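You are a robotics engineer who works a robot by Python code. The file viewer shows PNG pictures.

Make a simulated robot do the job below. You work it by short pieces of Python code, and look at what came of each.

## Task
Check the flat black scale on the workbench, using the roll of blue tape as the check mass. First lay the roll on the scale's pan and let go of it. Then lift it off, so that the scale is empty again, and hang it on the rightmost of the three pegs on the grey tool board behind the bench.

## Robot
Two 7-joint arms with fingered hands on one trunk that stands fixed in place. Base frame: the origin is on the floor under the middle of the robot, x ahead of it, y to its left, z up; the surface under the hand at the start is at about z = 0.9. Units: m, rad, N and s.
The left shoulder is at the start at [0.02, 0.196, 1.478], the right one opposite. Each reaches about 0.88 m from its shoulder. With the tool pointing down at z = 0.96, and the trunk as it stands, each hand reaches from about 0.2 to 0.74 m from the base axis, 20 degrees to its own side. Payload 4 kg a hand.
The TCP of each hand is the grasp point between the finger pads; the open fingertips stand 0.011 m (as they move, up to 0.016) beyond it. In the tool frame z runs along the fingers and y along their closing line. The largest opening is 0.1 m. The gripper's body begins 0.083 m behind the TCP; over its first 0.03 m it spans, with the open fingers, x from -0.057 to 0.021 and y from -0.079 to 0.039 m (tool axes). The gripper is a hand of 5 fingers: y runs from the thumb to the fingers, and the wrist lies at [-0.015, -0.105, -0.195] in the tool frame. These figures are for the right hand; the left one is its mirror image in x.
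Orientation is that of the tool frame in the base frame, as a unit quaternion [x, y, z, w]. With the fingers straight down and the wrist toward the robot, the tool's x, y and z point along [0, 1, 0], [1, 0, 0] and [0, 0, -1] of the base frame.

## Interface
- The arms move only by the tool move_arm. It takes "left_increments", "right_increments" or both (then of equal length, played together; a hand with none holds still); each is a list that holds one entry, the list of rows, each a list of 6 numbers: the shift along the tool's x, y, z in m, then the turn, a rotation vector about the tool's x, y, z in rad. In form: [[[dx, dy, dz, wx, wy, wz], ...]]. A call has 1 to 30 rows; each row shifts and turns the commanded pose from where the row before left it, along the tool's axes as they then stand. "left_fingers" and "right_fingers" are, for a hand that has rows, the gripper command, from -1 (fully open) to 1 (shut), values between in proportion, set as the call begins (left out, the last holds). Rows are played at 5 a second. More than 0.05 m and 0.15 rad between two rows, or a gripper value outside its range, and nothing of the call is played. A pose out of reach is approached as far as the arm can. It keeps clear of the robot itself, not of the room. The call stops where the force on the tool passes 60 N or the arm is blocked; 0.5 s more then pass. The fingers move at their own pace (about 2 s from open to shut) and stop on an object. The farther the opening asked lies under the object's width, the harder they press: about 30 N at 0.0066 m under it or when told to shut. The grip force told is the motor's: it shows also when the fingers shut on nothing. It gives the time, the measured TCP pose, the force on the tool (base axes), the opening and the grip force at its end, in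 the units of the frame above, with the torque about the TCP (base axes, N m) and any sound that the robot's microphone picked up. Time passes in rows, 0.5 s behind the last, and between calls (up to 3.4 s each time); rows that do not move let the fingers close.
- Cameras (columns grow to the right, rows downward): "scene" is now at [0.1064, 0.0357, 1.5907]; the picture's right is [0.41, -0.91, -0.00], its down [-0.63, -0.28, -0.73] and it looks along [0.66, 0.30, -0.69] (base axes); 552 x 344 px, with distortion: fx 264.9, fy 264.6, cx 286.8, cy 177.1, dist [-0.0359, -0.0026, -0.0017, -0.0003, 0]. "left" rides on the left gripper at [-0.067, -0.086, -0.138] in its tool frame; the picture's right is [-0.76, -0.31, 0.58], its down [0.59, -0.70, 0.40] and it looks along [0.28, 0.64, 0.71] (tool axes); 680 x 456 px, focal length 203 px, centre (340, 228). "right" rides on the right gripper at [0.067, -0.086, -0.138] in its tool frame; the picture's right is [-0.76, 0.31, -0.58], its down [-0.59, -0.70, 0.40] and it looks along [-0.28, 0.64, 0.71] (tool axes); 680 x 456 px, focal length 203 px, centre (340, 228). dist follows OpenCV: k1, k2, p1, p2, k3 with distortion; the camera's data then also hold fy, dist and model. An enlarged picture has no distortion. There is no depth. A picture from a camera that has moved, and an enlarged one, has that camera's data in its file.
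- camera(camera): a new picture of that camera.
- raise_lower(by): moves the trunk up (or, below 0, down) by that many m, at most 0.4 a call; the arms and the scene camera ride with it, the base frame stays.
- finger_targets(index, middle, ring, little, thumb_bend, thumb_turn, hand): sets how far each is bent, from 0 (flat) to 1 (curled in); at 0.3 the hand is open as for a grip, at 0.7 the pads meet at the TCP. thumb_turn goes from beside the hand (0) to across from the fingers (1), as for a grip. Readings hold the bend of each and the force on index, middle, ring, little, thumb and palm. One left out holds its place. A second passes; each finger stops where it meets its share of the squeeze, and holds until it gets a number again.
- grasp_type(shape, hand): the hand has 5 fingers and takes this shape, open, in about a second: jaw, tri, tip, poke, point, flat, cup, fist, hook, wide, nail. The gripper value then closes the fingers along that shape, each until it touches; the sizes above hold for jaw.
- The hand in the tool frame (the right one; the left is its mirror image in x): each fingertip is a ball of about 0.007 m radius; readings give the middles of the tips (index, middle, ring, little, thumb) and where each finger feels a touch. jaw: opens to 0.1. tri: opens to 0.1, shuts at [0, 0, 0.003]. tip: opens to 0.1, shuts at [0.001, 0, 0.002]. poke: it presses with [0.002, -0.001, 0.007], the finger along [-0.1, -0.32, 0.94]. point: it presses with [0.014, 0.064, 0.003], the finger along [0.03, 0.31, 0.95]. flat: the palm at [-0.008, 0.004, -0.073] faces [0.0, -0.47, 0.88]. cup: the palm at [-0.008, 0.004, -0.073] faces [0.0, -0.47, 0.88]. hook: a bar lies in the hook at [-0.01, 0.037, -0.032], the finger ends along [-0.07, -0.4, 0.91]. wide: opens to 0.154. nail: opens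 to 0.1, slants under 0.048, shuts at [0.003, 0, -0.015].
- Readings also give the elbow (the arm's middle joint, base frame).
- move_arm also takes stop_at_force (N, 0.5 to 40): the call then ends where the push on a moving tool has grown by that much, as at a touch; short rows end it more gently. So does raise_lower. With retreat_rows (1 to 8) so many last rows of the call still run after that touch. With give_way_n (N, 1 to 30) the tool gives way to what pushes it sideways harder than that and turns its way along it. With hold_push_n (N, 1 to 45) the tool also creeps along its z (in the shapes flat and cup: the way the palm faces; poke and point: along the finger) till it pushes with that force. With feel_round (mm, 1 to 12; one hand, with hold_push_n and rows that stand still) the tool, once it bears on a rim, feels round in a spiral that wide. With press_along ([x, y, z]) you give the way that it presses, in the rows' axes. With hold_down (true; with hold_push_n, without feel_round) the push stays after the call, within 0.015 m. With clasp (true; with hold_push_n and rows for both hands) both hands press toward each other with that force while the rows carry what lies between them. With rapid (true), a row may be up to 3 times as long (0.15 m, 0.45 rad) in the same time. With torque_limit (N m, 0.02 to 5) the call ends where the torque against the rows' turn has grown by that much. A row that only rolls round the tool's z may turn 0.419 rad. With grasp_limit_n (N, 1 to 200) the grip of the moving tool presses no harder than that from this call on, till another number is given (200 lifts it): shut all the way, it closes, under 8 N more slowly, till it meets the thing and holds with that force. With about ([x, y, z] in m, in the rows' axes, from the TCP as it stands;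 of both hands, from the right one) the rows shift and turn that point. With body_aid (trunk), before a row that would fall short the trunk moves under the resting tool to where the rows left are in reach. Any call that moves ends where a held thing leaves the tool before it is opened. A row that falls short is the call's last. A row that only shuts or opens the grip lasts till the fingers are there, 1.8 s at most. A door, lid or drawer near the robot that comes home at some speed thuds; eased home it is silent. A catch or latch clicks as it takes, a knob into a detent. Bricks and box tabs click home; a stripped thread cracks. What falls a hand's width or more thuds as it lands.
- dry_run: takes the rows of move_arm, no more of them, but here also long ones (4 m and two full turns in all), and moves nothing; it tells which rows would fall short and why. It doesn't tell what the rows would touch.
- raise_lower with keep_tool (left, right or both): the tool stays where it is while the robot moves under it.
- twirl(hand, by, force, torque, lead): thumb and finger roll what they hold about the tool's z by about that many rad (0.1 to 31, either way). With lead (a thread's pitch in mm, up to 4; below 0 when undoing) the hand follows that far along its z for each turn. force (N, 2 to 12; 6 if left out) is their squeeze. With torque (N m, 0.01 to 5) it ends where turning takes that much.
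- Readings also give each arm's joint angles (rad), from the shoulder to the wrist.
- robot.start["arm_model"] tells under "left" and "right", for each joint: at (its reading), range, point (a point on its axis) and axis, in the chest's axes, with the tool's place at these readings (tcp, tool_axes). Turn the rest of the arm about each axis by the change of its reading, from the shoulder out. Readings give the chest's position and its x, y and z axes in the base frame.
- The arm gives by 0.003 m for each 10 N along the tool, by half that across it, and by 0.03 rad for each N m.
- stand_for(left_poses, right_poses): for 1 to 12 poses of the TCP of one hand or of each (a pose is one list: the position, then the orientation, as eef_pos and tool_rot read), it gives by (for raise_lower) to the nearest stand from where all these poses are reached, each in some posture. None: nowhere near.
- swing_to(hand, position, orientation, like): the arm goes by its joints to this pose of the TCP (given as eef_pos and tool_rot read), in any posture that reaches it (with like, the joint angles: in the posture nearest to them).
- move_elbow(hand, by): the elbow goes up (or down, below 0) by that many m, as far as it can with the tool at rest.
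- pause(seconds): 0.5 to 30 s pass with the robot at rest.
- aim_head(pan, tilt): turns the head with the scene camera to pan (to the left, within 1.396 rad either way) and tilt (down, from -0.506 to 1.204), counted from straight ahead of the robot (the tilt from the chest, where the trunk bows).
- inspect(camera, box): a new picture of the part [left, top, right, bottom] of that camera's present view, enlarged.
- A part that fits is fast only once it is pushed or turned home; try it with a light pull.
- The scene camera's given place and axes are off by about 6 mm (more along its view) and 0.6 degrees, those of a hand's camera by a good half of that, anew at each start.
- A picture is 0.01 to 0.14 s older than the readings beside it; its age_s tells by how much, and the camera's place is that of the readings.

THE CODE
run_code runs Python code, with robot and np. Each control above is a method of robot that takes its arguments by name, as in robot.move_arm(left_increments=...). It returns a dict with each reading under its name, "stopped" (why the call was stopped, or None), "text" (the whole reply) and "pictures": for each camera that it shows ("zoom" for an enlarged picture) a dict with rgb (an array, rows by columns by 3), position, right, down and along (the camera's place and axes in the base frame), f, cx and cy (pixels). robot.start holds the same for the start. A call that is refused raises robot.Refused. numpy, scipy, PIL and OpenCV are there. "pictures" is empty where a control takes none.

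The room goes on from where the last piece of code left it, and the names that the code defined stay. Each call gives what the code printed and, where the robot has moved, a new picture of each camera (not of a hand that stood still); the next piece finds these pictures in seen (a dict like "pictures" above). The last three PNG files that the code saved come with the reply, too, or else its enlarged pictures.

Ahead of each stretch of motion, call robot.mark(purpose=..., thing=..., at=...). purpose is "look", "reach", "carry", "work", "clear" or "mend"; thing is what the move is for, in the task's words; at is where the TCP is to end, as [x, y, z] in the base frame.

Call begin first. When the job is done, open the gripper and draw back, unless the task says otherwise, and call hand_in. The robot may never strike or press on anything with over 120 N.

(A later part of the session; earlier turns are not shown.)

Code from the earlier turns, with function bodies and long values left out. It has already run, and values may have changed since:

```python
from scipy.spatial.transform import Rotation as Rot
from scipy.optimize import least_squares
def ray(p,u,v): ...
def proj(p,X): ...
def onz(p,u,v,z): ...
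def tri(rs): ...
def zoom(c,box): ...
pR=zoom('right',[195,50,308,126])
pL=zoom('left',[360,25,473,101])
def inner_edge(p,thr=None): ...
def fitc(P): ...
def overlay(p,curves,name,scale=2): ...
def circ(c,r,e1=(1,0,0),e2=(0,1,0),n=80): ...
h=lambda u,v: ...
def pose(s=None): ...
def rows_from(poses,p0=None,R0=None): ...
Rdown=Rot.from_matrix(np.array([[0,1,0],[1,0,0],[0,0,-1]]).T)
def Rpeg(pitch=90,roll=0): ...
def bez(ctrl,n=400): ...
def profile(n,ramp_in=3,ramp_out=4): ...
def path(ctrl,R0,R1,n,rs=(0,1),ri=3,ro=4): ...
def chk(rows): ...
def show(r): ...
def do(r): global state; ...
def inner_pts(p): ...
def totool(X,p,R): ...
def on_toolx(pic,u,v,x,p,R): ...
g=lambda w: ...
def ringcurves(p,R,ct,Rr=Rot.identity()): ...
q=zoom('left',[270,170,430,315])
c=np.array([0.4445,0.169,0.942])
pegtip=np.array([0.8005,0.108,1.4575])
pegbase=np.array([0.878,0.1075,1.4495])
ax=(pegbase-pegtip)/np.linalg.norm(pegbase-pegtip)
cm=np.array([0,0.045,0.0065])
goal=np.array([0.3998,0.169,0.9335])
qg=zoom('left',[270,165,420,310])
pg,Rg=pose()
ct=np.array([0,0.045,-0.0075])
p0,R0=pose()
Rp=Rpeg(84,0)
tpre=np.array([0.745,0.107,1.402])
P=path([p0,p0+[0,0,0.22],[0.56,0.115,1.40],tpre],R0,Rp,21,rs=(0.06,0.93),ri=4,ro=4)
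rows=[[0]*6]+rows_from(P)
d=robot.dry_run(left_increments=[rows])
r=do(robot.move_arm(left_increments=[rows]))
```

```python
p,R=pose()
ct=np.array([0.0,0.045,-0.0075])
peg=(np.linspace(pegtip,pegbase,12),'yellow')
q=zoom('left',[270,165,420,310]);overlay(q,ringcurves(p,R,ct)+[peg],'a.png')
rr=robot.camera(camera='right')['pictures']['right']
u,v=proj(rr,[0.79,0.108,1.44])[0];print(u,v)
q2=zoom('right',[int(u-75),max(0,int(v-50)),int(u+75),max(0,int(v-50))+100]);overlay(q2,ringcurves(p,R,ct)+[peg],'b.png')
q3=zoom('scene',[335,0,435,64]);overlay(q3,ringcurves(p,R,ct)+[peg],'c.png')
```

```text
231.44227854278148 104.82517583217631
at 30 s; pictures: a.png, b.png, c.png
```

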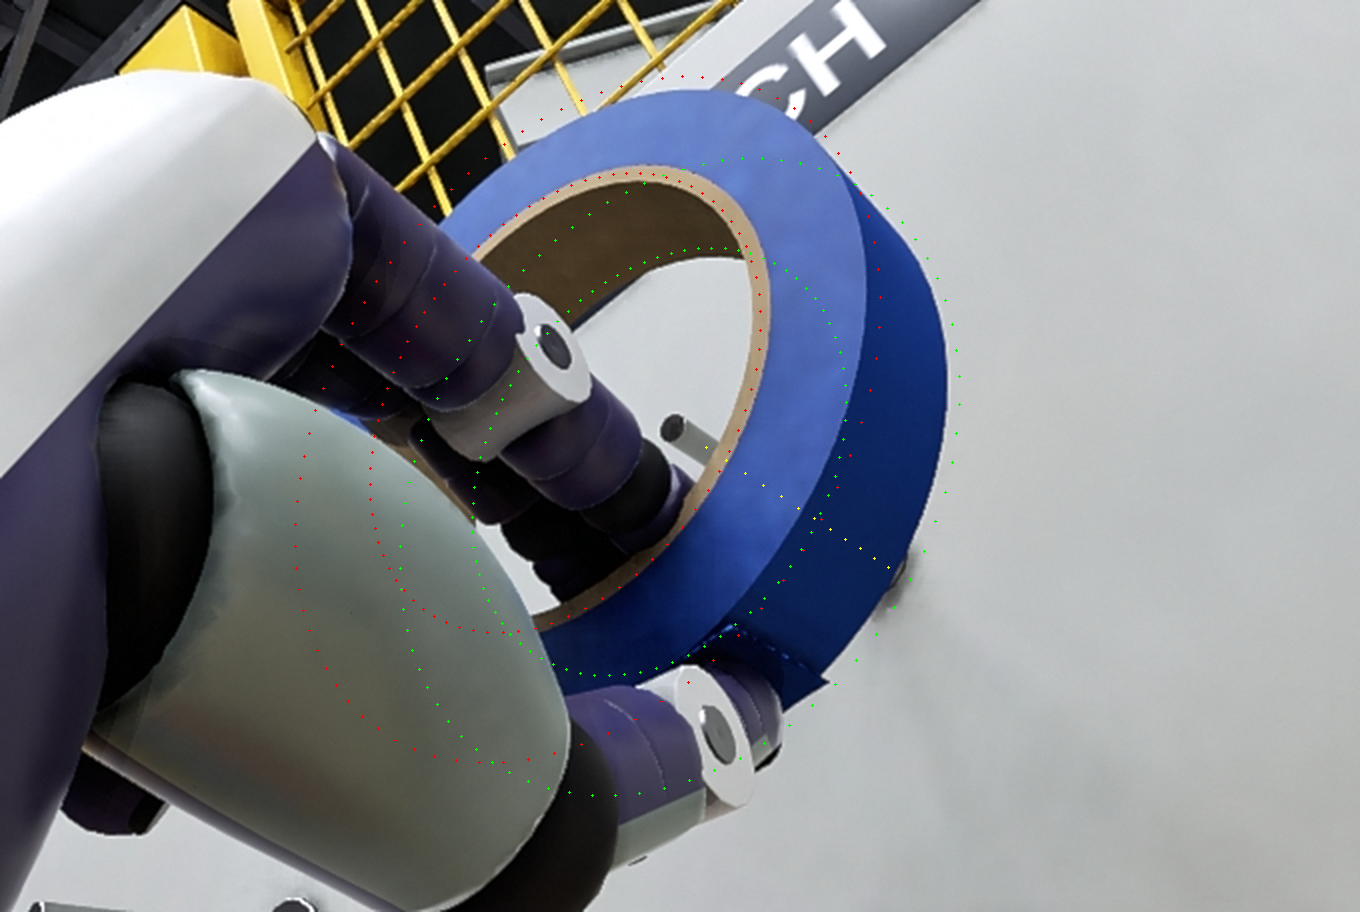

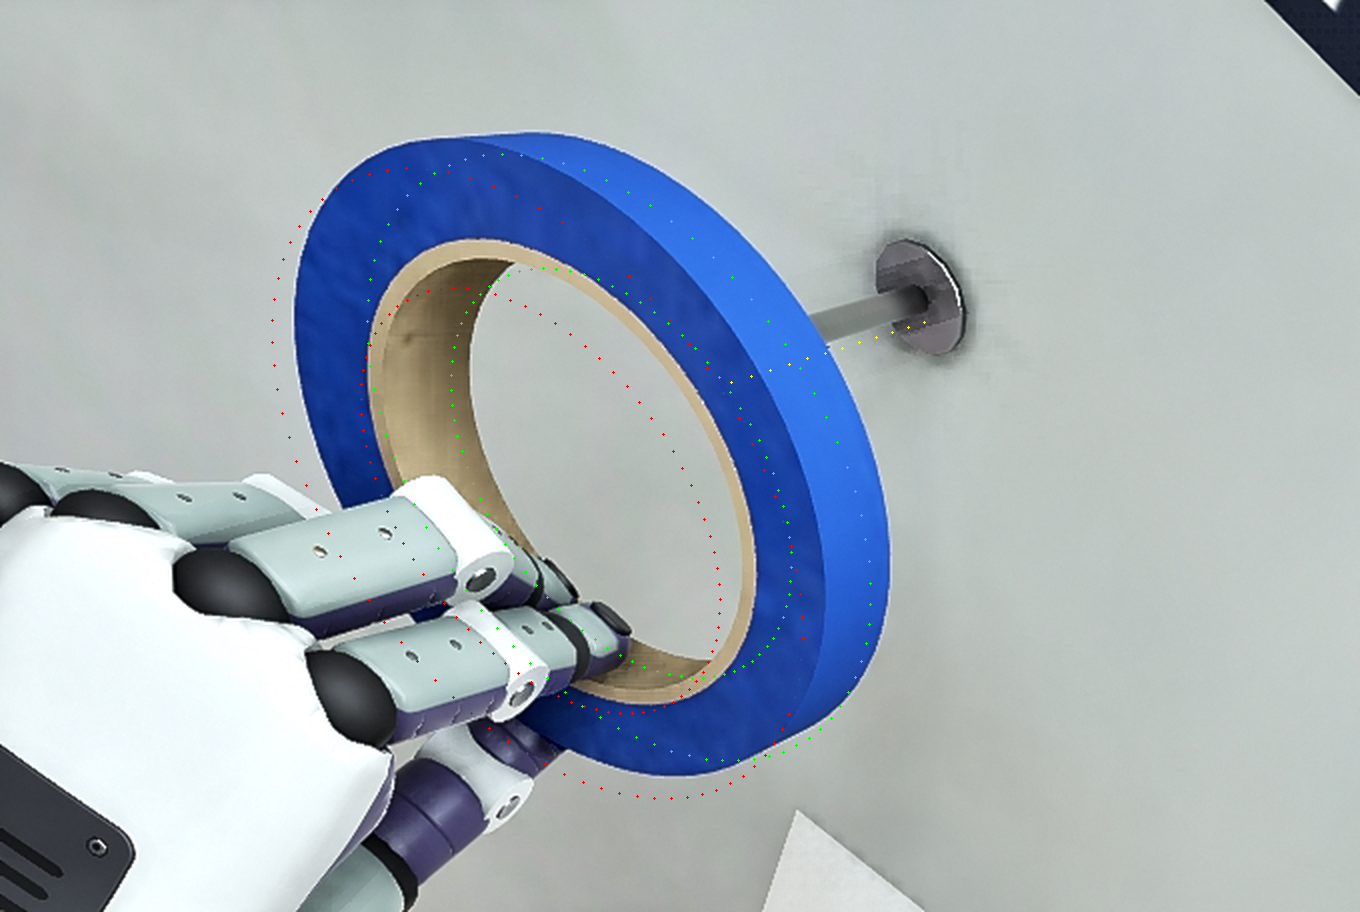

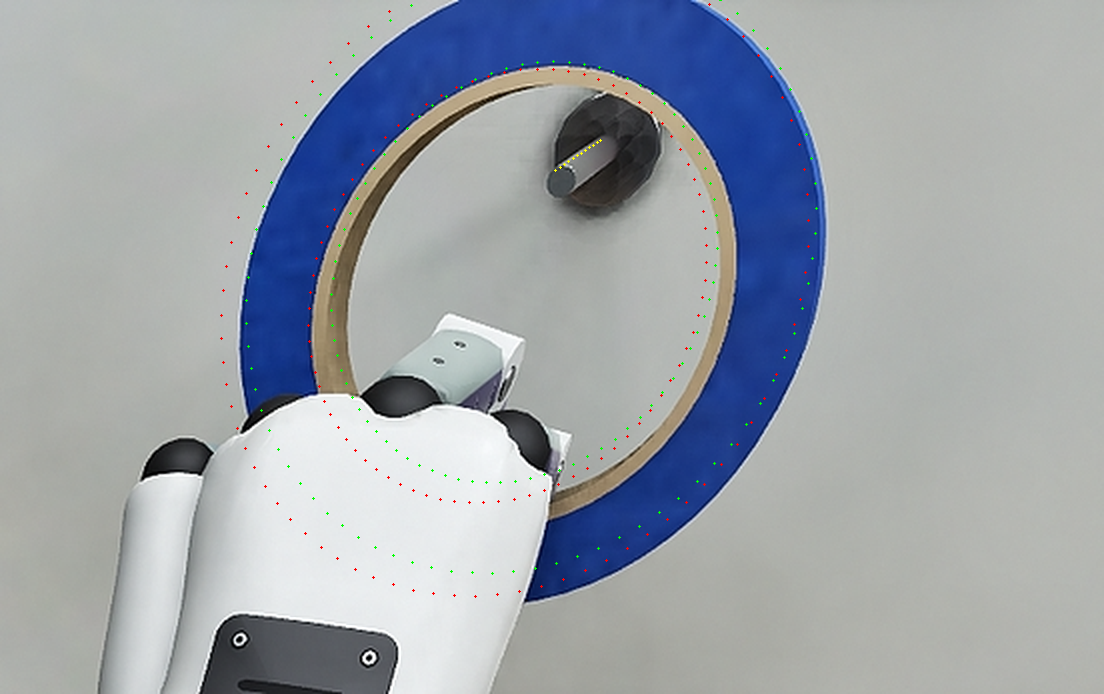

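```python
print('PIP top',totool(tri([ray(q3,*h(485,325)),ray(q2,*h(432,480))])[0],p,R))
print('MCP top',totool(tri([ray(q3,*h(405,378)),ray(q2,*h(215,548))])[0],p,R))
print('tip',tri([ray(q3,*h(561,182)),ray(q,*h(673,429)),ray(pR,246,258.5)]))
print('base',tri([ray(q3,*h(608,152)),ray(q2,*h(915,299)),ray(pL,287,222)]))
# blue/cardboard edge on the near face
E={'L':(q,[(475,247),(540,196),(600,170),(650,166),(710,183),(755,235),(770,305),(758,400),(720,485),(660,562),(590,613),(545,629)]),
   'R':(q2,[(386,497),(369,400),(378,315),(420,255),(480,239),(560,260),(650,330),(720,430),(755,550),(740,650),(690,696),(630,703)]),
   'S':(q3,[(318,390),(315,310),(345,215),(410,130),(480,82),(560,67),(640,85),(705,145),(736,250),(715,360),(650,460),(570,512)])}
def res(x):
    out=[]
    n=R.apply(Rot.from_rotvec([x[3],x[4],0]).apply([0,0,1]));c=p+R.apply(x[:3])
    for j,(k,(pic,uv)) in enumerate(E.items()):
        for a in uv:
            o,d=ray(pic,*h(*a))
            if k!='L': o=o+x[5+2*(j-1)]*pic['right']+x[6+2*(j-1)]*pic['down']
            X=o+d*((c-o)@n)/(d@n);out.append(np.linalg.norm(X-c)-0.0415)
    return np.r_[out,0.15*x[5:]]
s=least_squares(res,[0,0.045,-0.0075,0,0,0,0,0,0]);print(s.x,np.std(s.fun))
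nn=R.apply(Rot.from_rotvec([s.x[3],s.x[4],0]).apply([0,0,1]));print('axis',nn,'centre near face',p+R.apply(s.x[:3]))
```

```text
PIP top [ 0.005   0.0456 -0.0263]
MCP top [ 0.0109  0.0405 -0.0715]
tip (array([0.796 , 0.1077, 1.4603]), [0.0043, 0.0033, 0.0035])
base (array([0.8765, 0.1079, 1.4497]), [0.0035, 0.0047, 0.0016])
[ 0.0021  0.0489 -0.0038  0.0416 -0.0031 -0.0025 -0.0004 -0.0038 -0.0081] 0.0006926587051332635
axis [ 0.989  -0.0024 -0.1481] centre near face [0.7465 0.109  1.4499]
at 30 s; pictures: none, as the robot has not moved
```

```python
p0,R0=pose()
up=np.array([0.1045,0,0.9945])
tin=p0+0.089*np.array([0.9945,0,-0.1045])-0.009*up
rows=rows_from(path([p0,p0+0.08*np.array([0.9945,0,-0.1045]),tin],R0,R0,7,ri=1,ro=3));print(chk(rows),tin)
robot.mark(purpose='carry',thing='roll of blue tape',at=(tin-0.009*up).tolist())
r=do(robot.move_arm(left_increments=[rows]))
if r['stopped'] is None:
    r=do(robot.move_arm(left_increments=[[[0,-0.002,0,0,0,0]]*6],stop_at_force=1.8))
q2=zoom('right',[190,45,310,135]);q3=zoom('scene',[340,0,440,64]);q=zoom('left',[270,165,420,310])
```

```text
(7, np.float64(0.018), np.float64(0.0)) [0.8327 0.1068 1.3826]
stopped None
time_s: 31.9
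left_eef_pos: [0.8354, 0.1062, 1.3833]
left_tool_rot: [0.525, 0.527, 0.473, 0.472]
left_ft_force: [0.3, 0.0, -1.1]
left_moment: [-0.03, 0.03, -0.02]
left_grip_width: 0.0108
left_grip_force: 22.1
left_shape: tri
left_bend: [0.67, 0.68, 1.0, 1.0, 0.64, 1.0]
left_finger forces: [11.1, 10.8, 0.0, 0.0, 19.7, 0.0]
left_fingertips: [[-0.0082, 0.0112, 0.0024], [0.0099, 0.0098, 0.0026], [0.0232, -0.0189, -0.0554], [0.0322, -0.017, -0.0631], [-0.0009, -0.0143, 0.003]]
left_touch: [[-0.01, 0.0075, 0.003], [0.01, 0.0059, 0.0024], -, -, [-0.0004, -0.0102, 0.0026]]
left_joint angles: [1.227, 0.234, -1.401, 0.744, -1.285, -0.878, 2.468]
left_elbow: [0.3434, 0.2449, 1.3677]
left joints allow a turn about the tool's z of: [2.094, -3.316]
trunk travel left (down, up): [-0.675, 0.072]
chest position: [0.001, 0.0006, 1.4768]
chest axes: [[1.0, -0.0001, -0.0018], [0.0001, 1.0, 0.0001], [0.0018, -0.0001, 1.0]]
head pan, tilt: [0.422, 0.756]
stopped stopped in row 6 (left hand): the force on the tool changed by as much as was asked; the commanded pose now lies on the row's line, as far along as the tool got
time_s: 33.6
left_eef_pos: [0.8327, 0.1078, 1.375]
left_tool_rot: [0.525, 0.528, 0.473, 0.472]
left_ft_force: [-0.4, -0.1, -0.7]
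left_moment: [0.01, -0.02, -0.04]
left_grip_width: 0.0106
left_grip_force: 22.0
left_shape: tri
left_bend: [0.67, 0.67, 1.0, 1.0, 0.64, 1.0]
left_finger forces: [10.6, 12.9, 0.0, 0.0, 20.5, 0.0]
left_fingertips: [[-0.0071, 0.0112, 0.0028], [0.0103, 0.011, 0.0041], [0.0232, -0.0189, -0.0554], [0.0322, -0.017, -0.0631], [0.0009, -0.0148, 0.0015]]
left_touch: [[-0.009, 0.0068, 0.0029], [0.0114, 0.0067, 0.0034], -, -, [0.0006, -0.0098, 0.0027]]
left_joint angles: [1.218, 0.227, -1.405, 0.728, -1.297, -0.887, 2.482]
left_elbow: [0.3416, 0.2435, 1.3643]
left joints allow a turn about the tool's z of: [2.094, -3.316]
trunk travel left (down, up): [-0.674, 0.072]
chest position: [0.0011, 0.0005, 1.4768]
chest axes: [[1.0, 0.0002, -0.0018], [-0.0002, 1.0, 0.0001], [0.0018, -0.0001, 1.0]]
head pan, tilt: [0.422, 0.756]
stopped in row 6 (left hand): the force on the tool changed by as much as was asked; the commanded pose now lies on the row's line, as far along as the tool got
at 34 s; pictures: scene, left, 064_zoom.png, 065_zoom.png, 066_zoom.png
```

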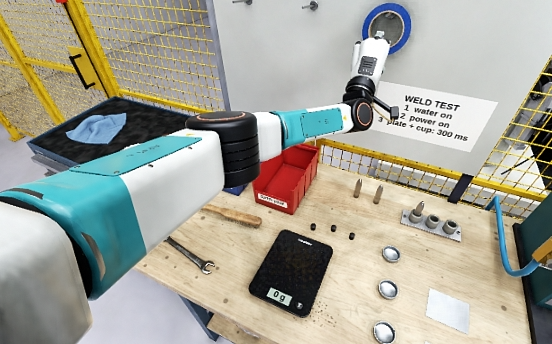

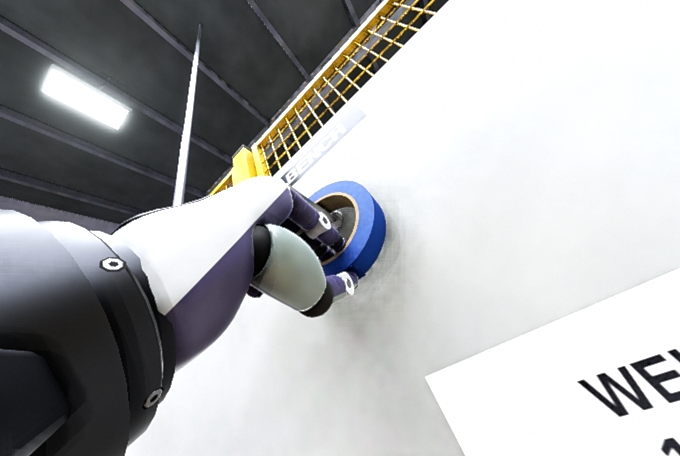

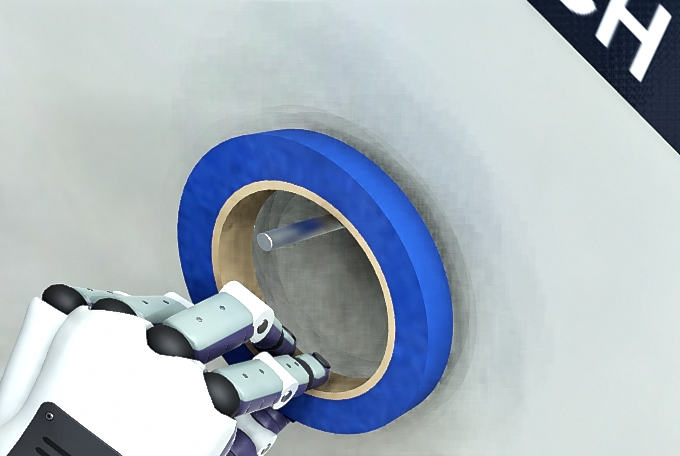

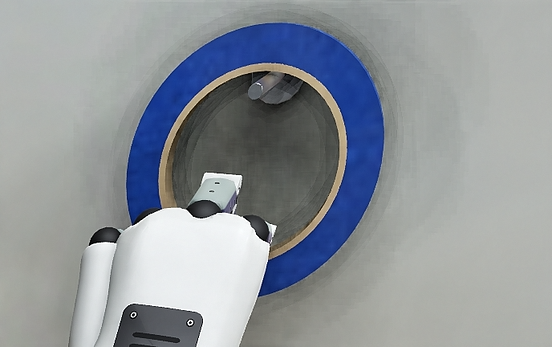

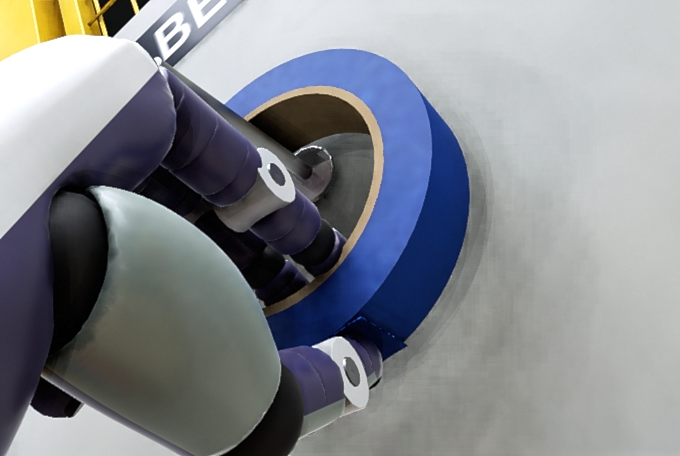

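```python
p0,R0=pose()
goal=np.array([0.66,0.14,1.35])
robot.mark(purpose='clear',thing='roll of blue tape',at=goal.tolist())
r=do(robot.move_arm(left_increments=[[[0]*6]],left_fingers=g(0.05)))
if r['stopped'] is None and max(r['left_finger forces'])<0.6:
    p0,R0=pose()
    rows=rows_from(path([p0,p0+R0.apply([0,0,-0.10]),goal],R0,R0,9,ri=3,ro=3));print(chk(rows))
    r=do(robot.move_arm(left_increments=[rows],left_fingers=g(0.062)))
q2=zoom('right',[190,45,310,135]);q3=zoom('scene',[220,0,440,140]);q=zoom('scene',[235,215,415,340])
```

```text
stopped None
time_s: 35.5
left_eef_pos: [0.8323, 0.1076, 1.3747]
left_tool_rot: [0.525, 0.528, 0.472, 0.472]
left_ft_force: [-0.1, -0.2, 0.2]
left_mean force: [0.18, -0.12, -0.02]
left_moment: [0.02, 0.05, 0.03]
left_grip_width: 0.0528
left_grip_force: 0.0
left_shape: tri
left_bend: [0.49, 0.5, 0.94, 0.96, 0.5, 1.0]
left_finger forces: [0.1, 0.0, 0.0, 0.1, 0.0, 0.1]
left_fingertips: [[-0.0082, 0.0327, 0.0045], [0.0089, 0.0322, 0.0034], [0.0241, -0.0159, -0.0405], [0.0322, -0.0154, -0.0484], [0.0002, -0.0333, 0.0032]]
left_joint angles: [1.218, 0.227, -1.405, 0.728, -1.297, -0.887, 2.482]
left_elbow: [0.3416, 0.2435, 1.3643]
left joints allow a turn about the tool's z of: [2.094, -3.316]
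trunk travel left (down, up): [-0.674, 0.072]
chest position: [0.0008, 0.0006, 1.4768]
chest axes: [[1.0, 0.0003, -0.0017], [-0.0003, 1.0, 0.0001], [0.0017, -0.0001, 1.0]]
head pan, tilt: [0.422, 0.756]
(9, np.float64(0.0301), np.float64(0.0))
stopped None
time_s: 37.7
left_eef_pos: [0.6589, 0.1396, 1.3511]
left_tool_rot: [0.525, 0.527, 0.473, 0.472]
left_ft_force: [0.2, 0.3, 0.7]
left_moment: [-0.01, -0.02, -0.02]
left_grip_width: 0.0647
left_grip_force: 0.1
left_shape: tri
left_bend: [0.44, 0.45, 0.93, 0.96, 0.45, 1.0]
left_finger forces: [0.0, 0.0, 0.0, 0.0, 0.0, 0.0]
left_fingertips: [[-0.0086, 0.0381, 0.0045], [0.0091, 0.0371, 0.0034], [0.0241, -0.0159, -0.0405], [0.0322, -0.0154, -0.0484], [0.0006, -0.0388, 0.0026]]
left_joint angles: [0.965, 0.709, -1.354, 1.695, -1.155, -1.143, 2.028]
left_elbow: [0.2535, 0.3953, 1.3244]
left joints allow a turn about the tool's z of: [2.269, -3.142]
trunk travel left (down, up): [-0.674, 0.072]
chest position: [0.0007, 0.0009, 1.4771]
chest axes: [[1.0, -0.0003, -0.0015], [0.0003, 1.0, -0.0001], [0.0015, 0.0001, 1.0]]
head pan, tilt: [0.422, 0.756]
at 38 s; pictures: scene, left, 070_zoom.png, 071_zoom.png, 072_zoom.png
```

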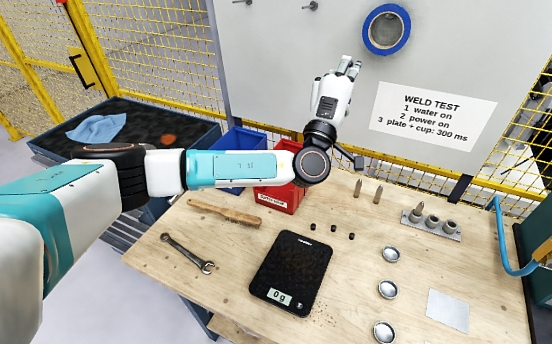

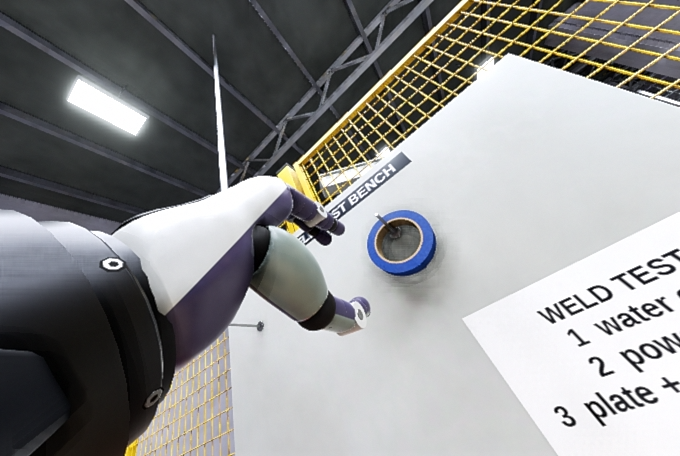

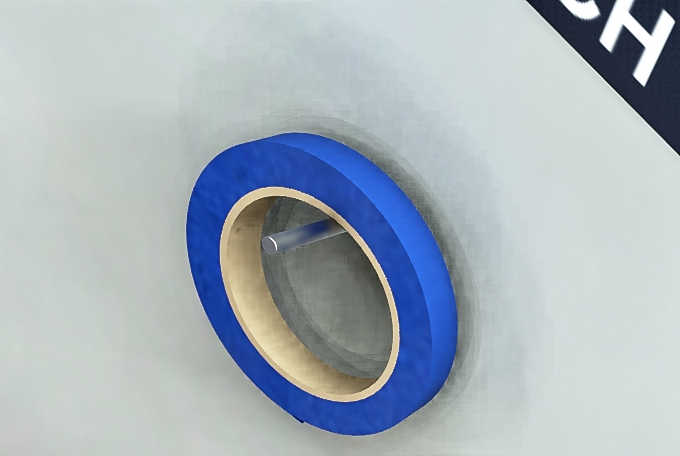

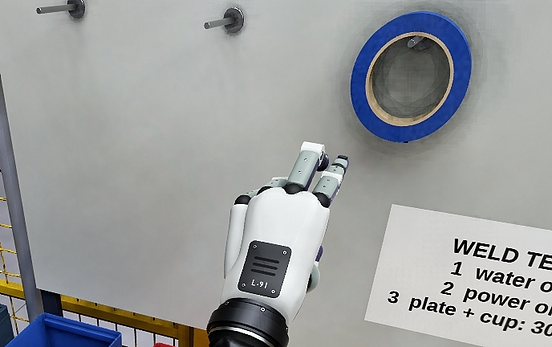

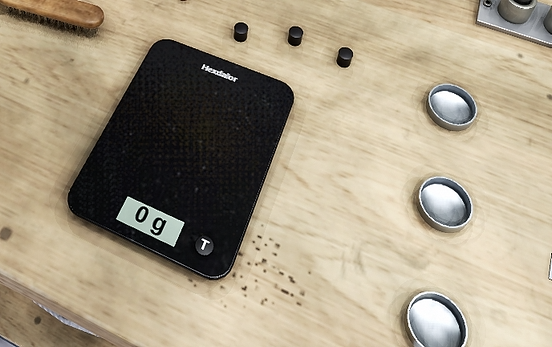

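Request:
hand_in()

```text
Handed in.
```

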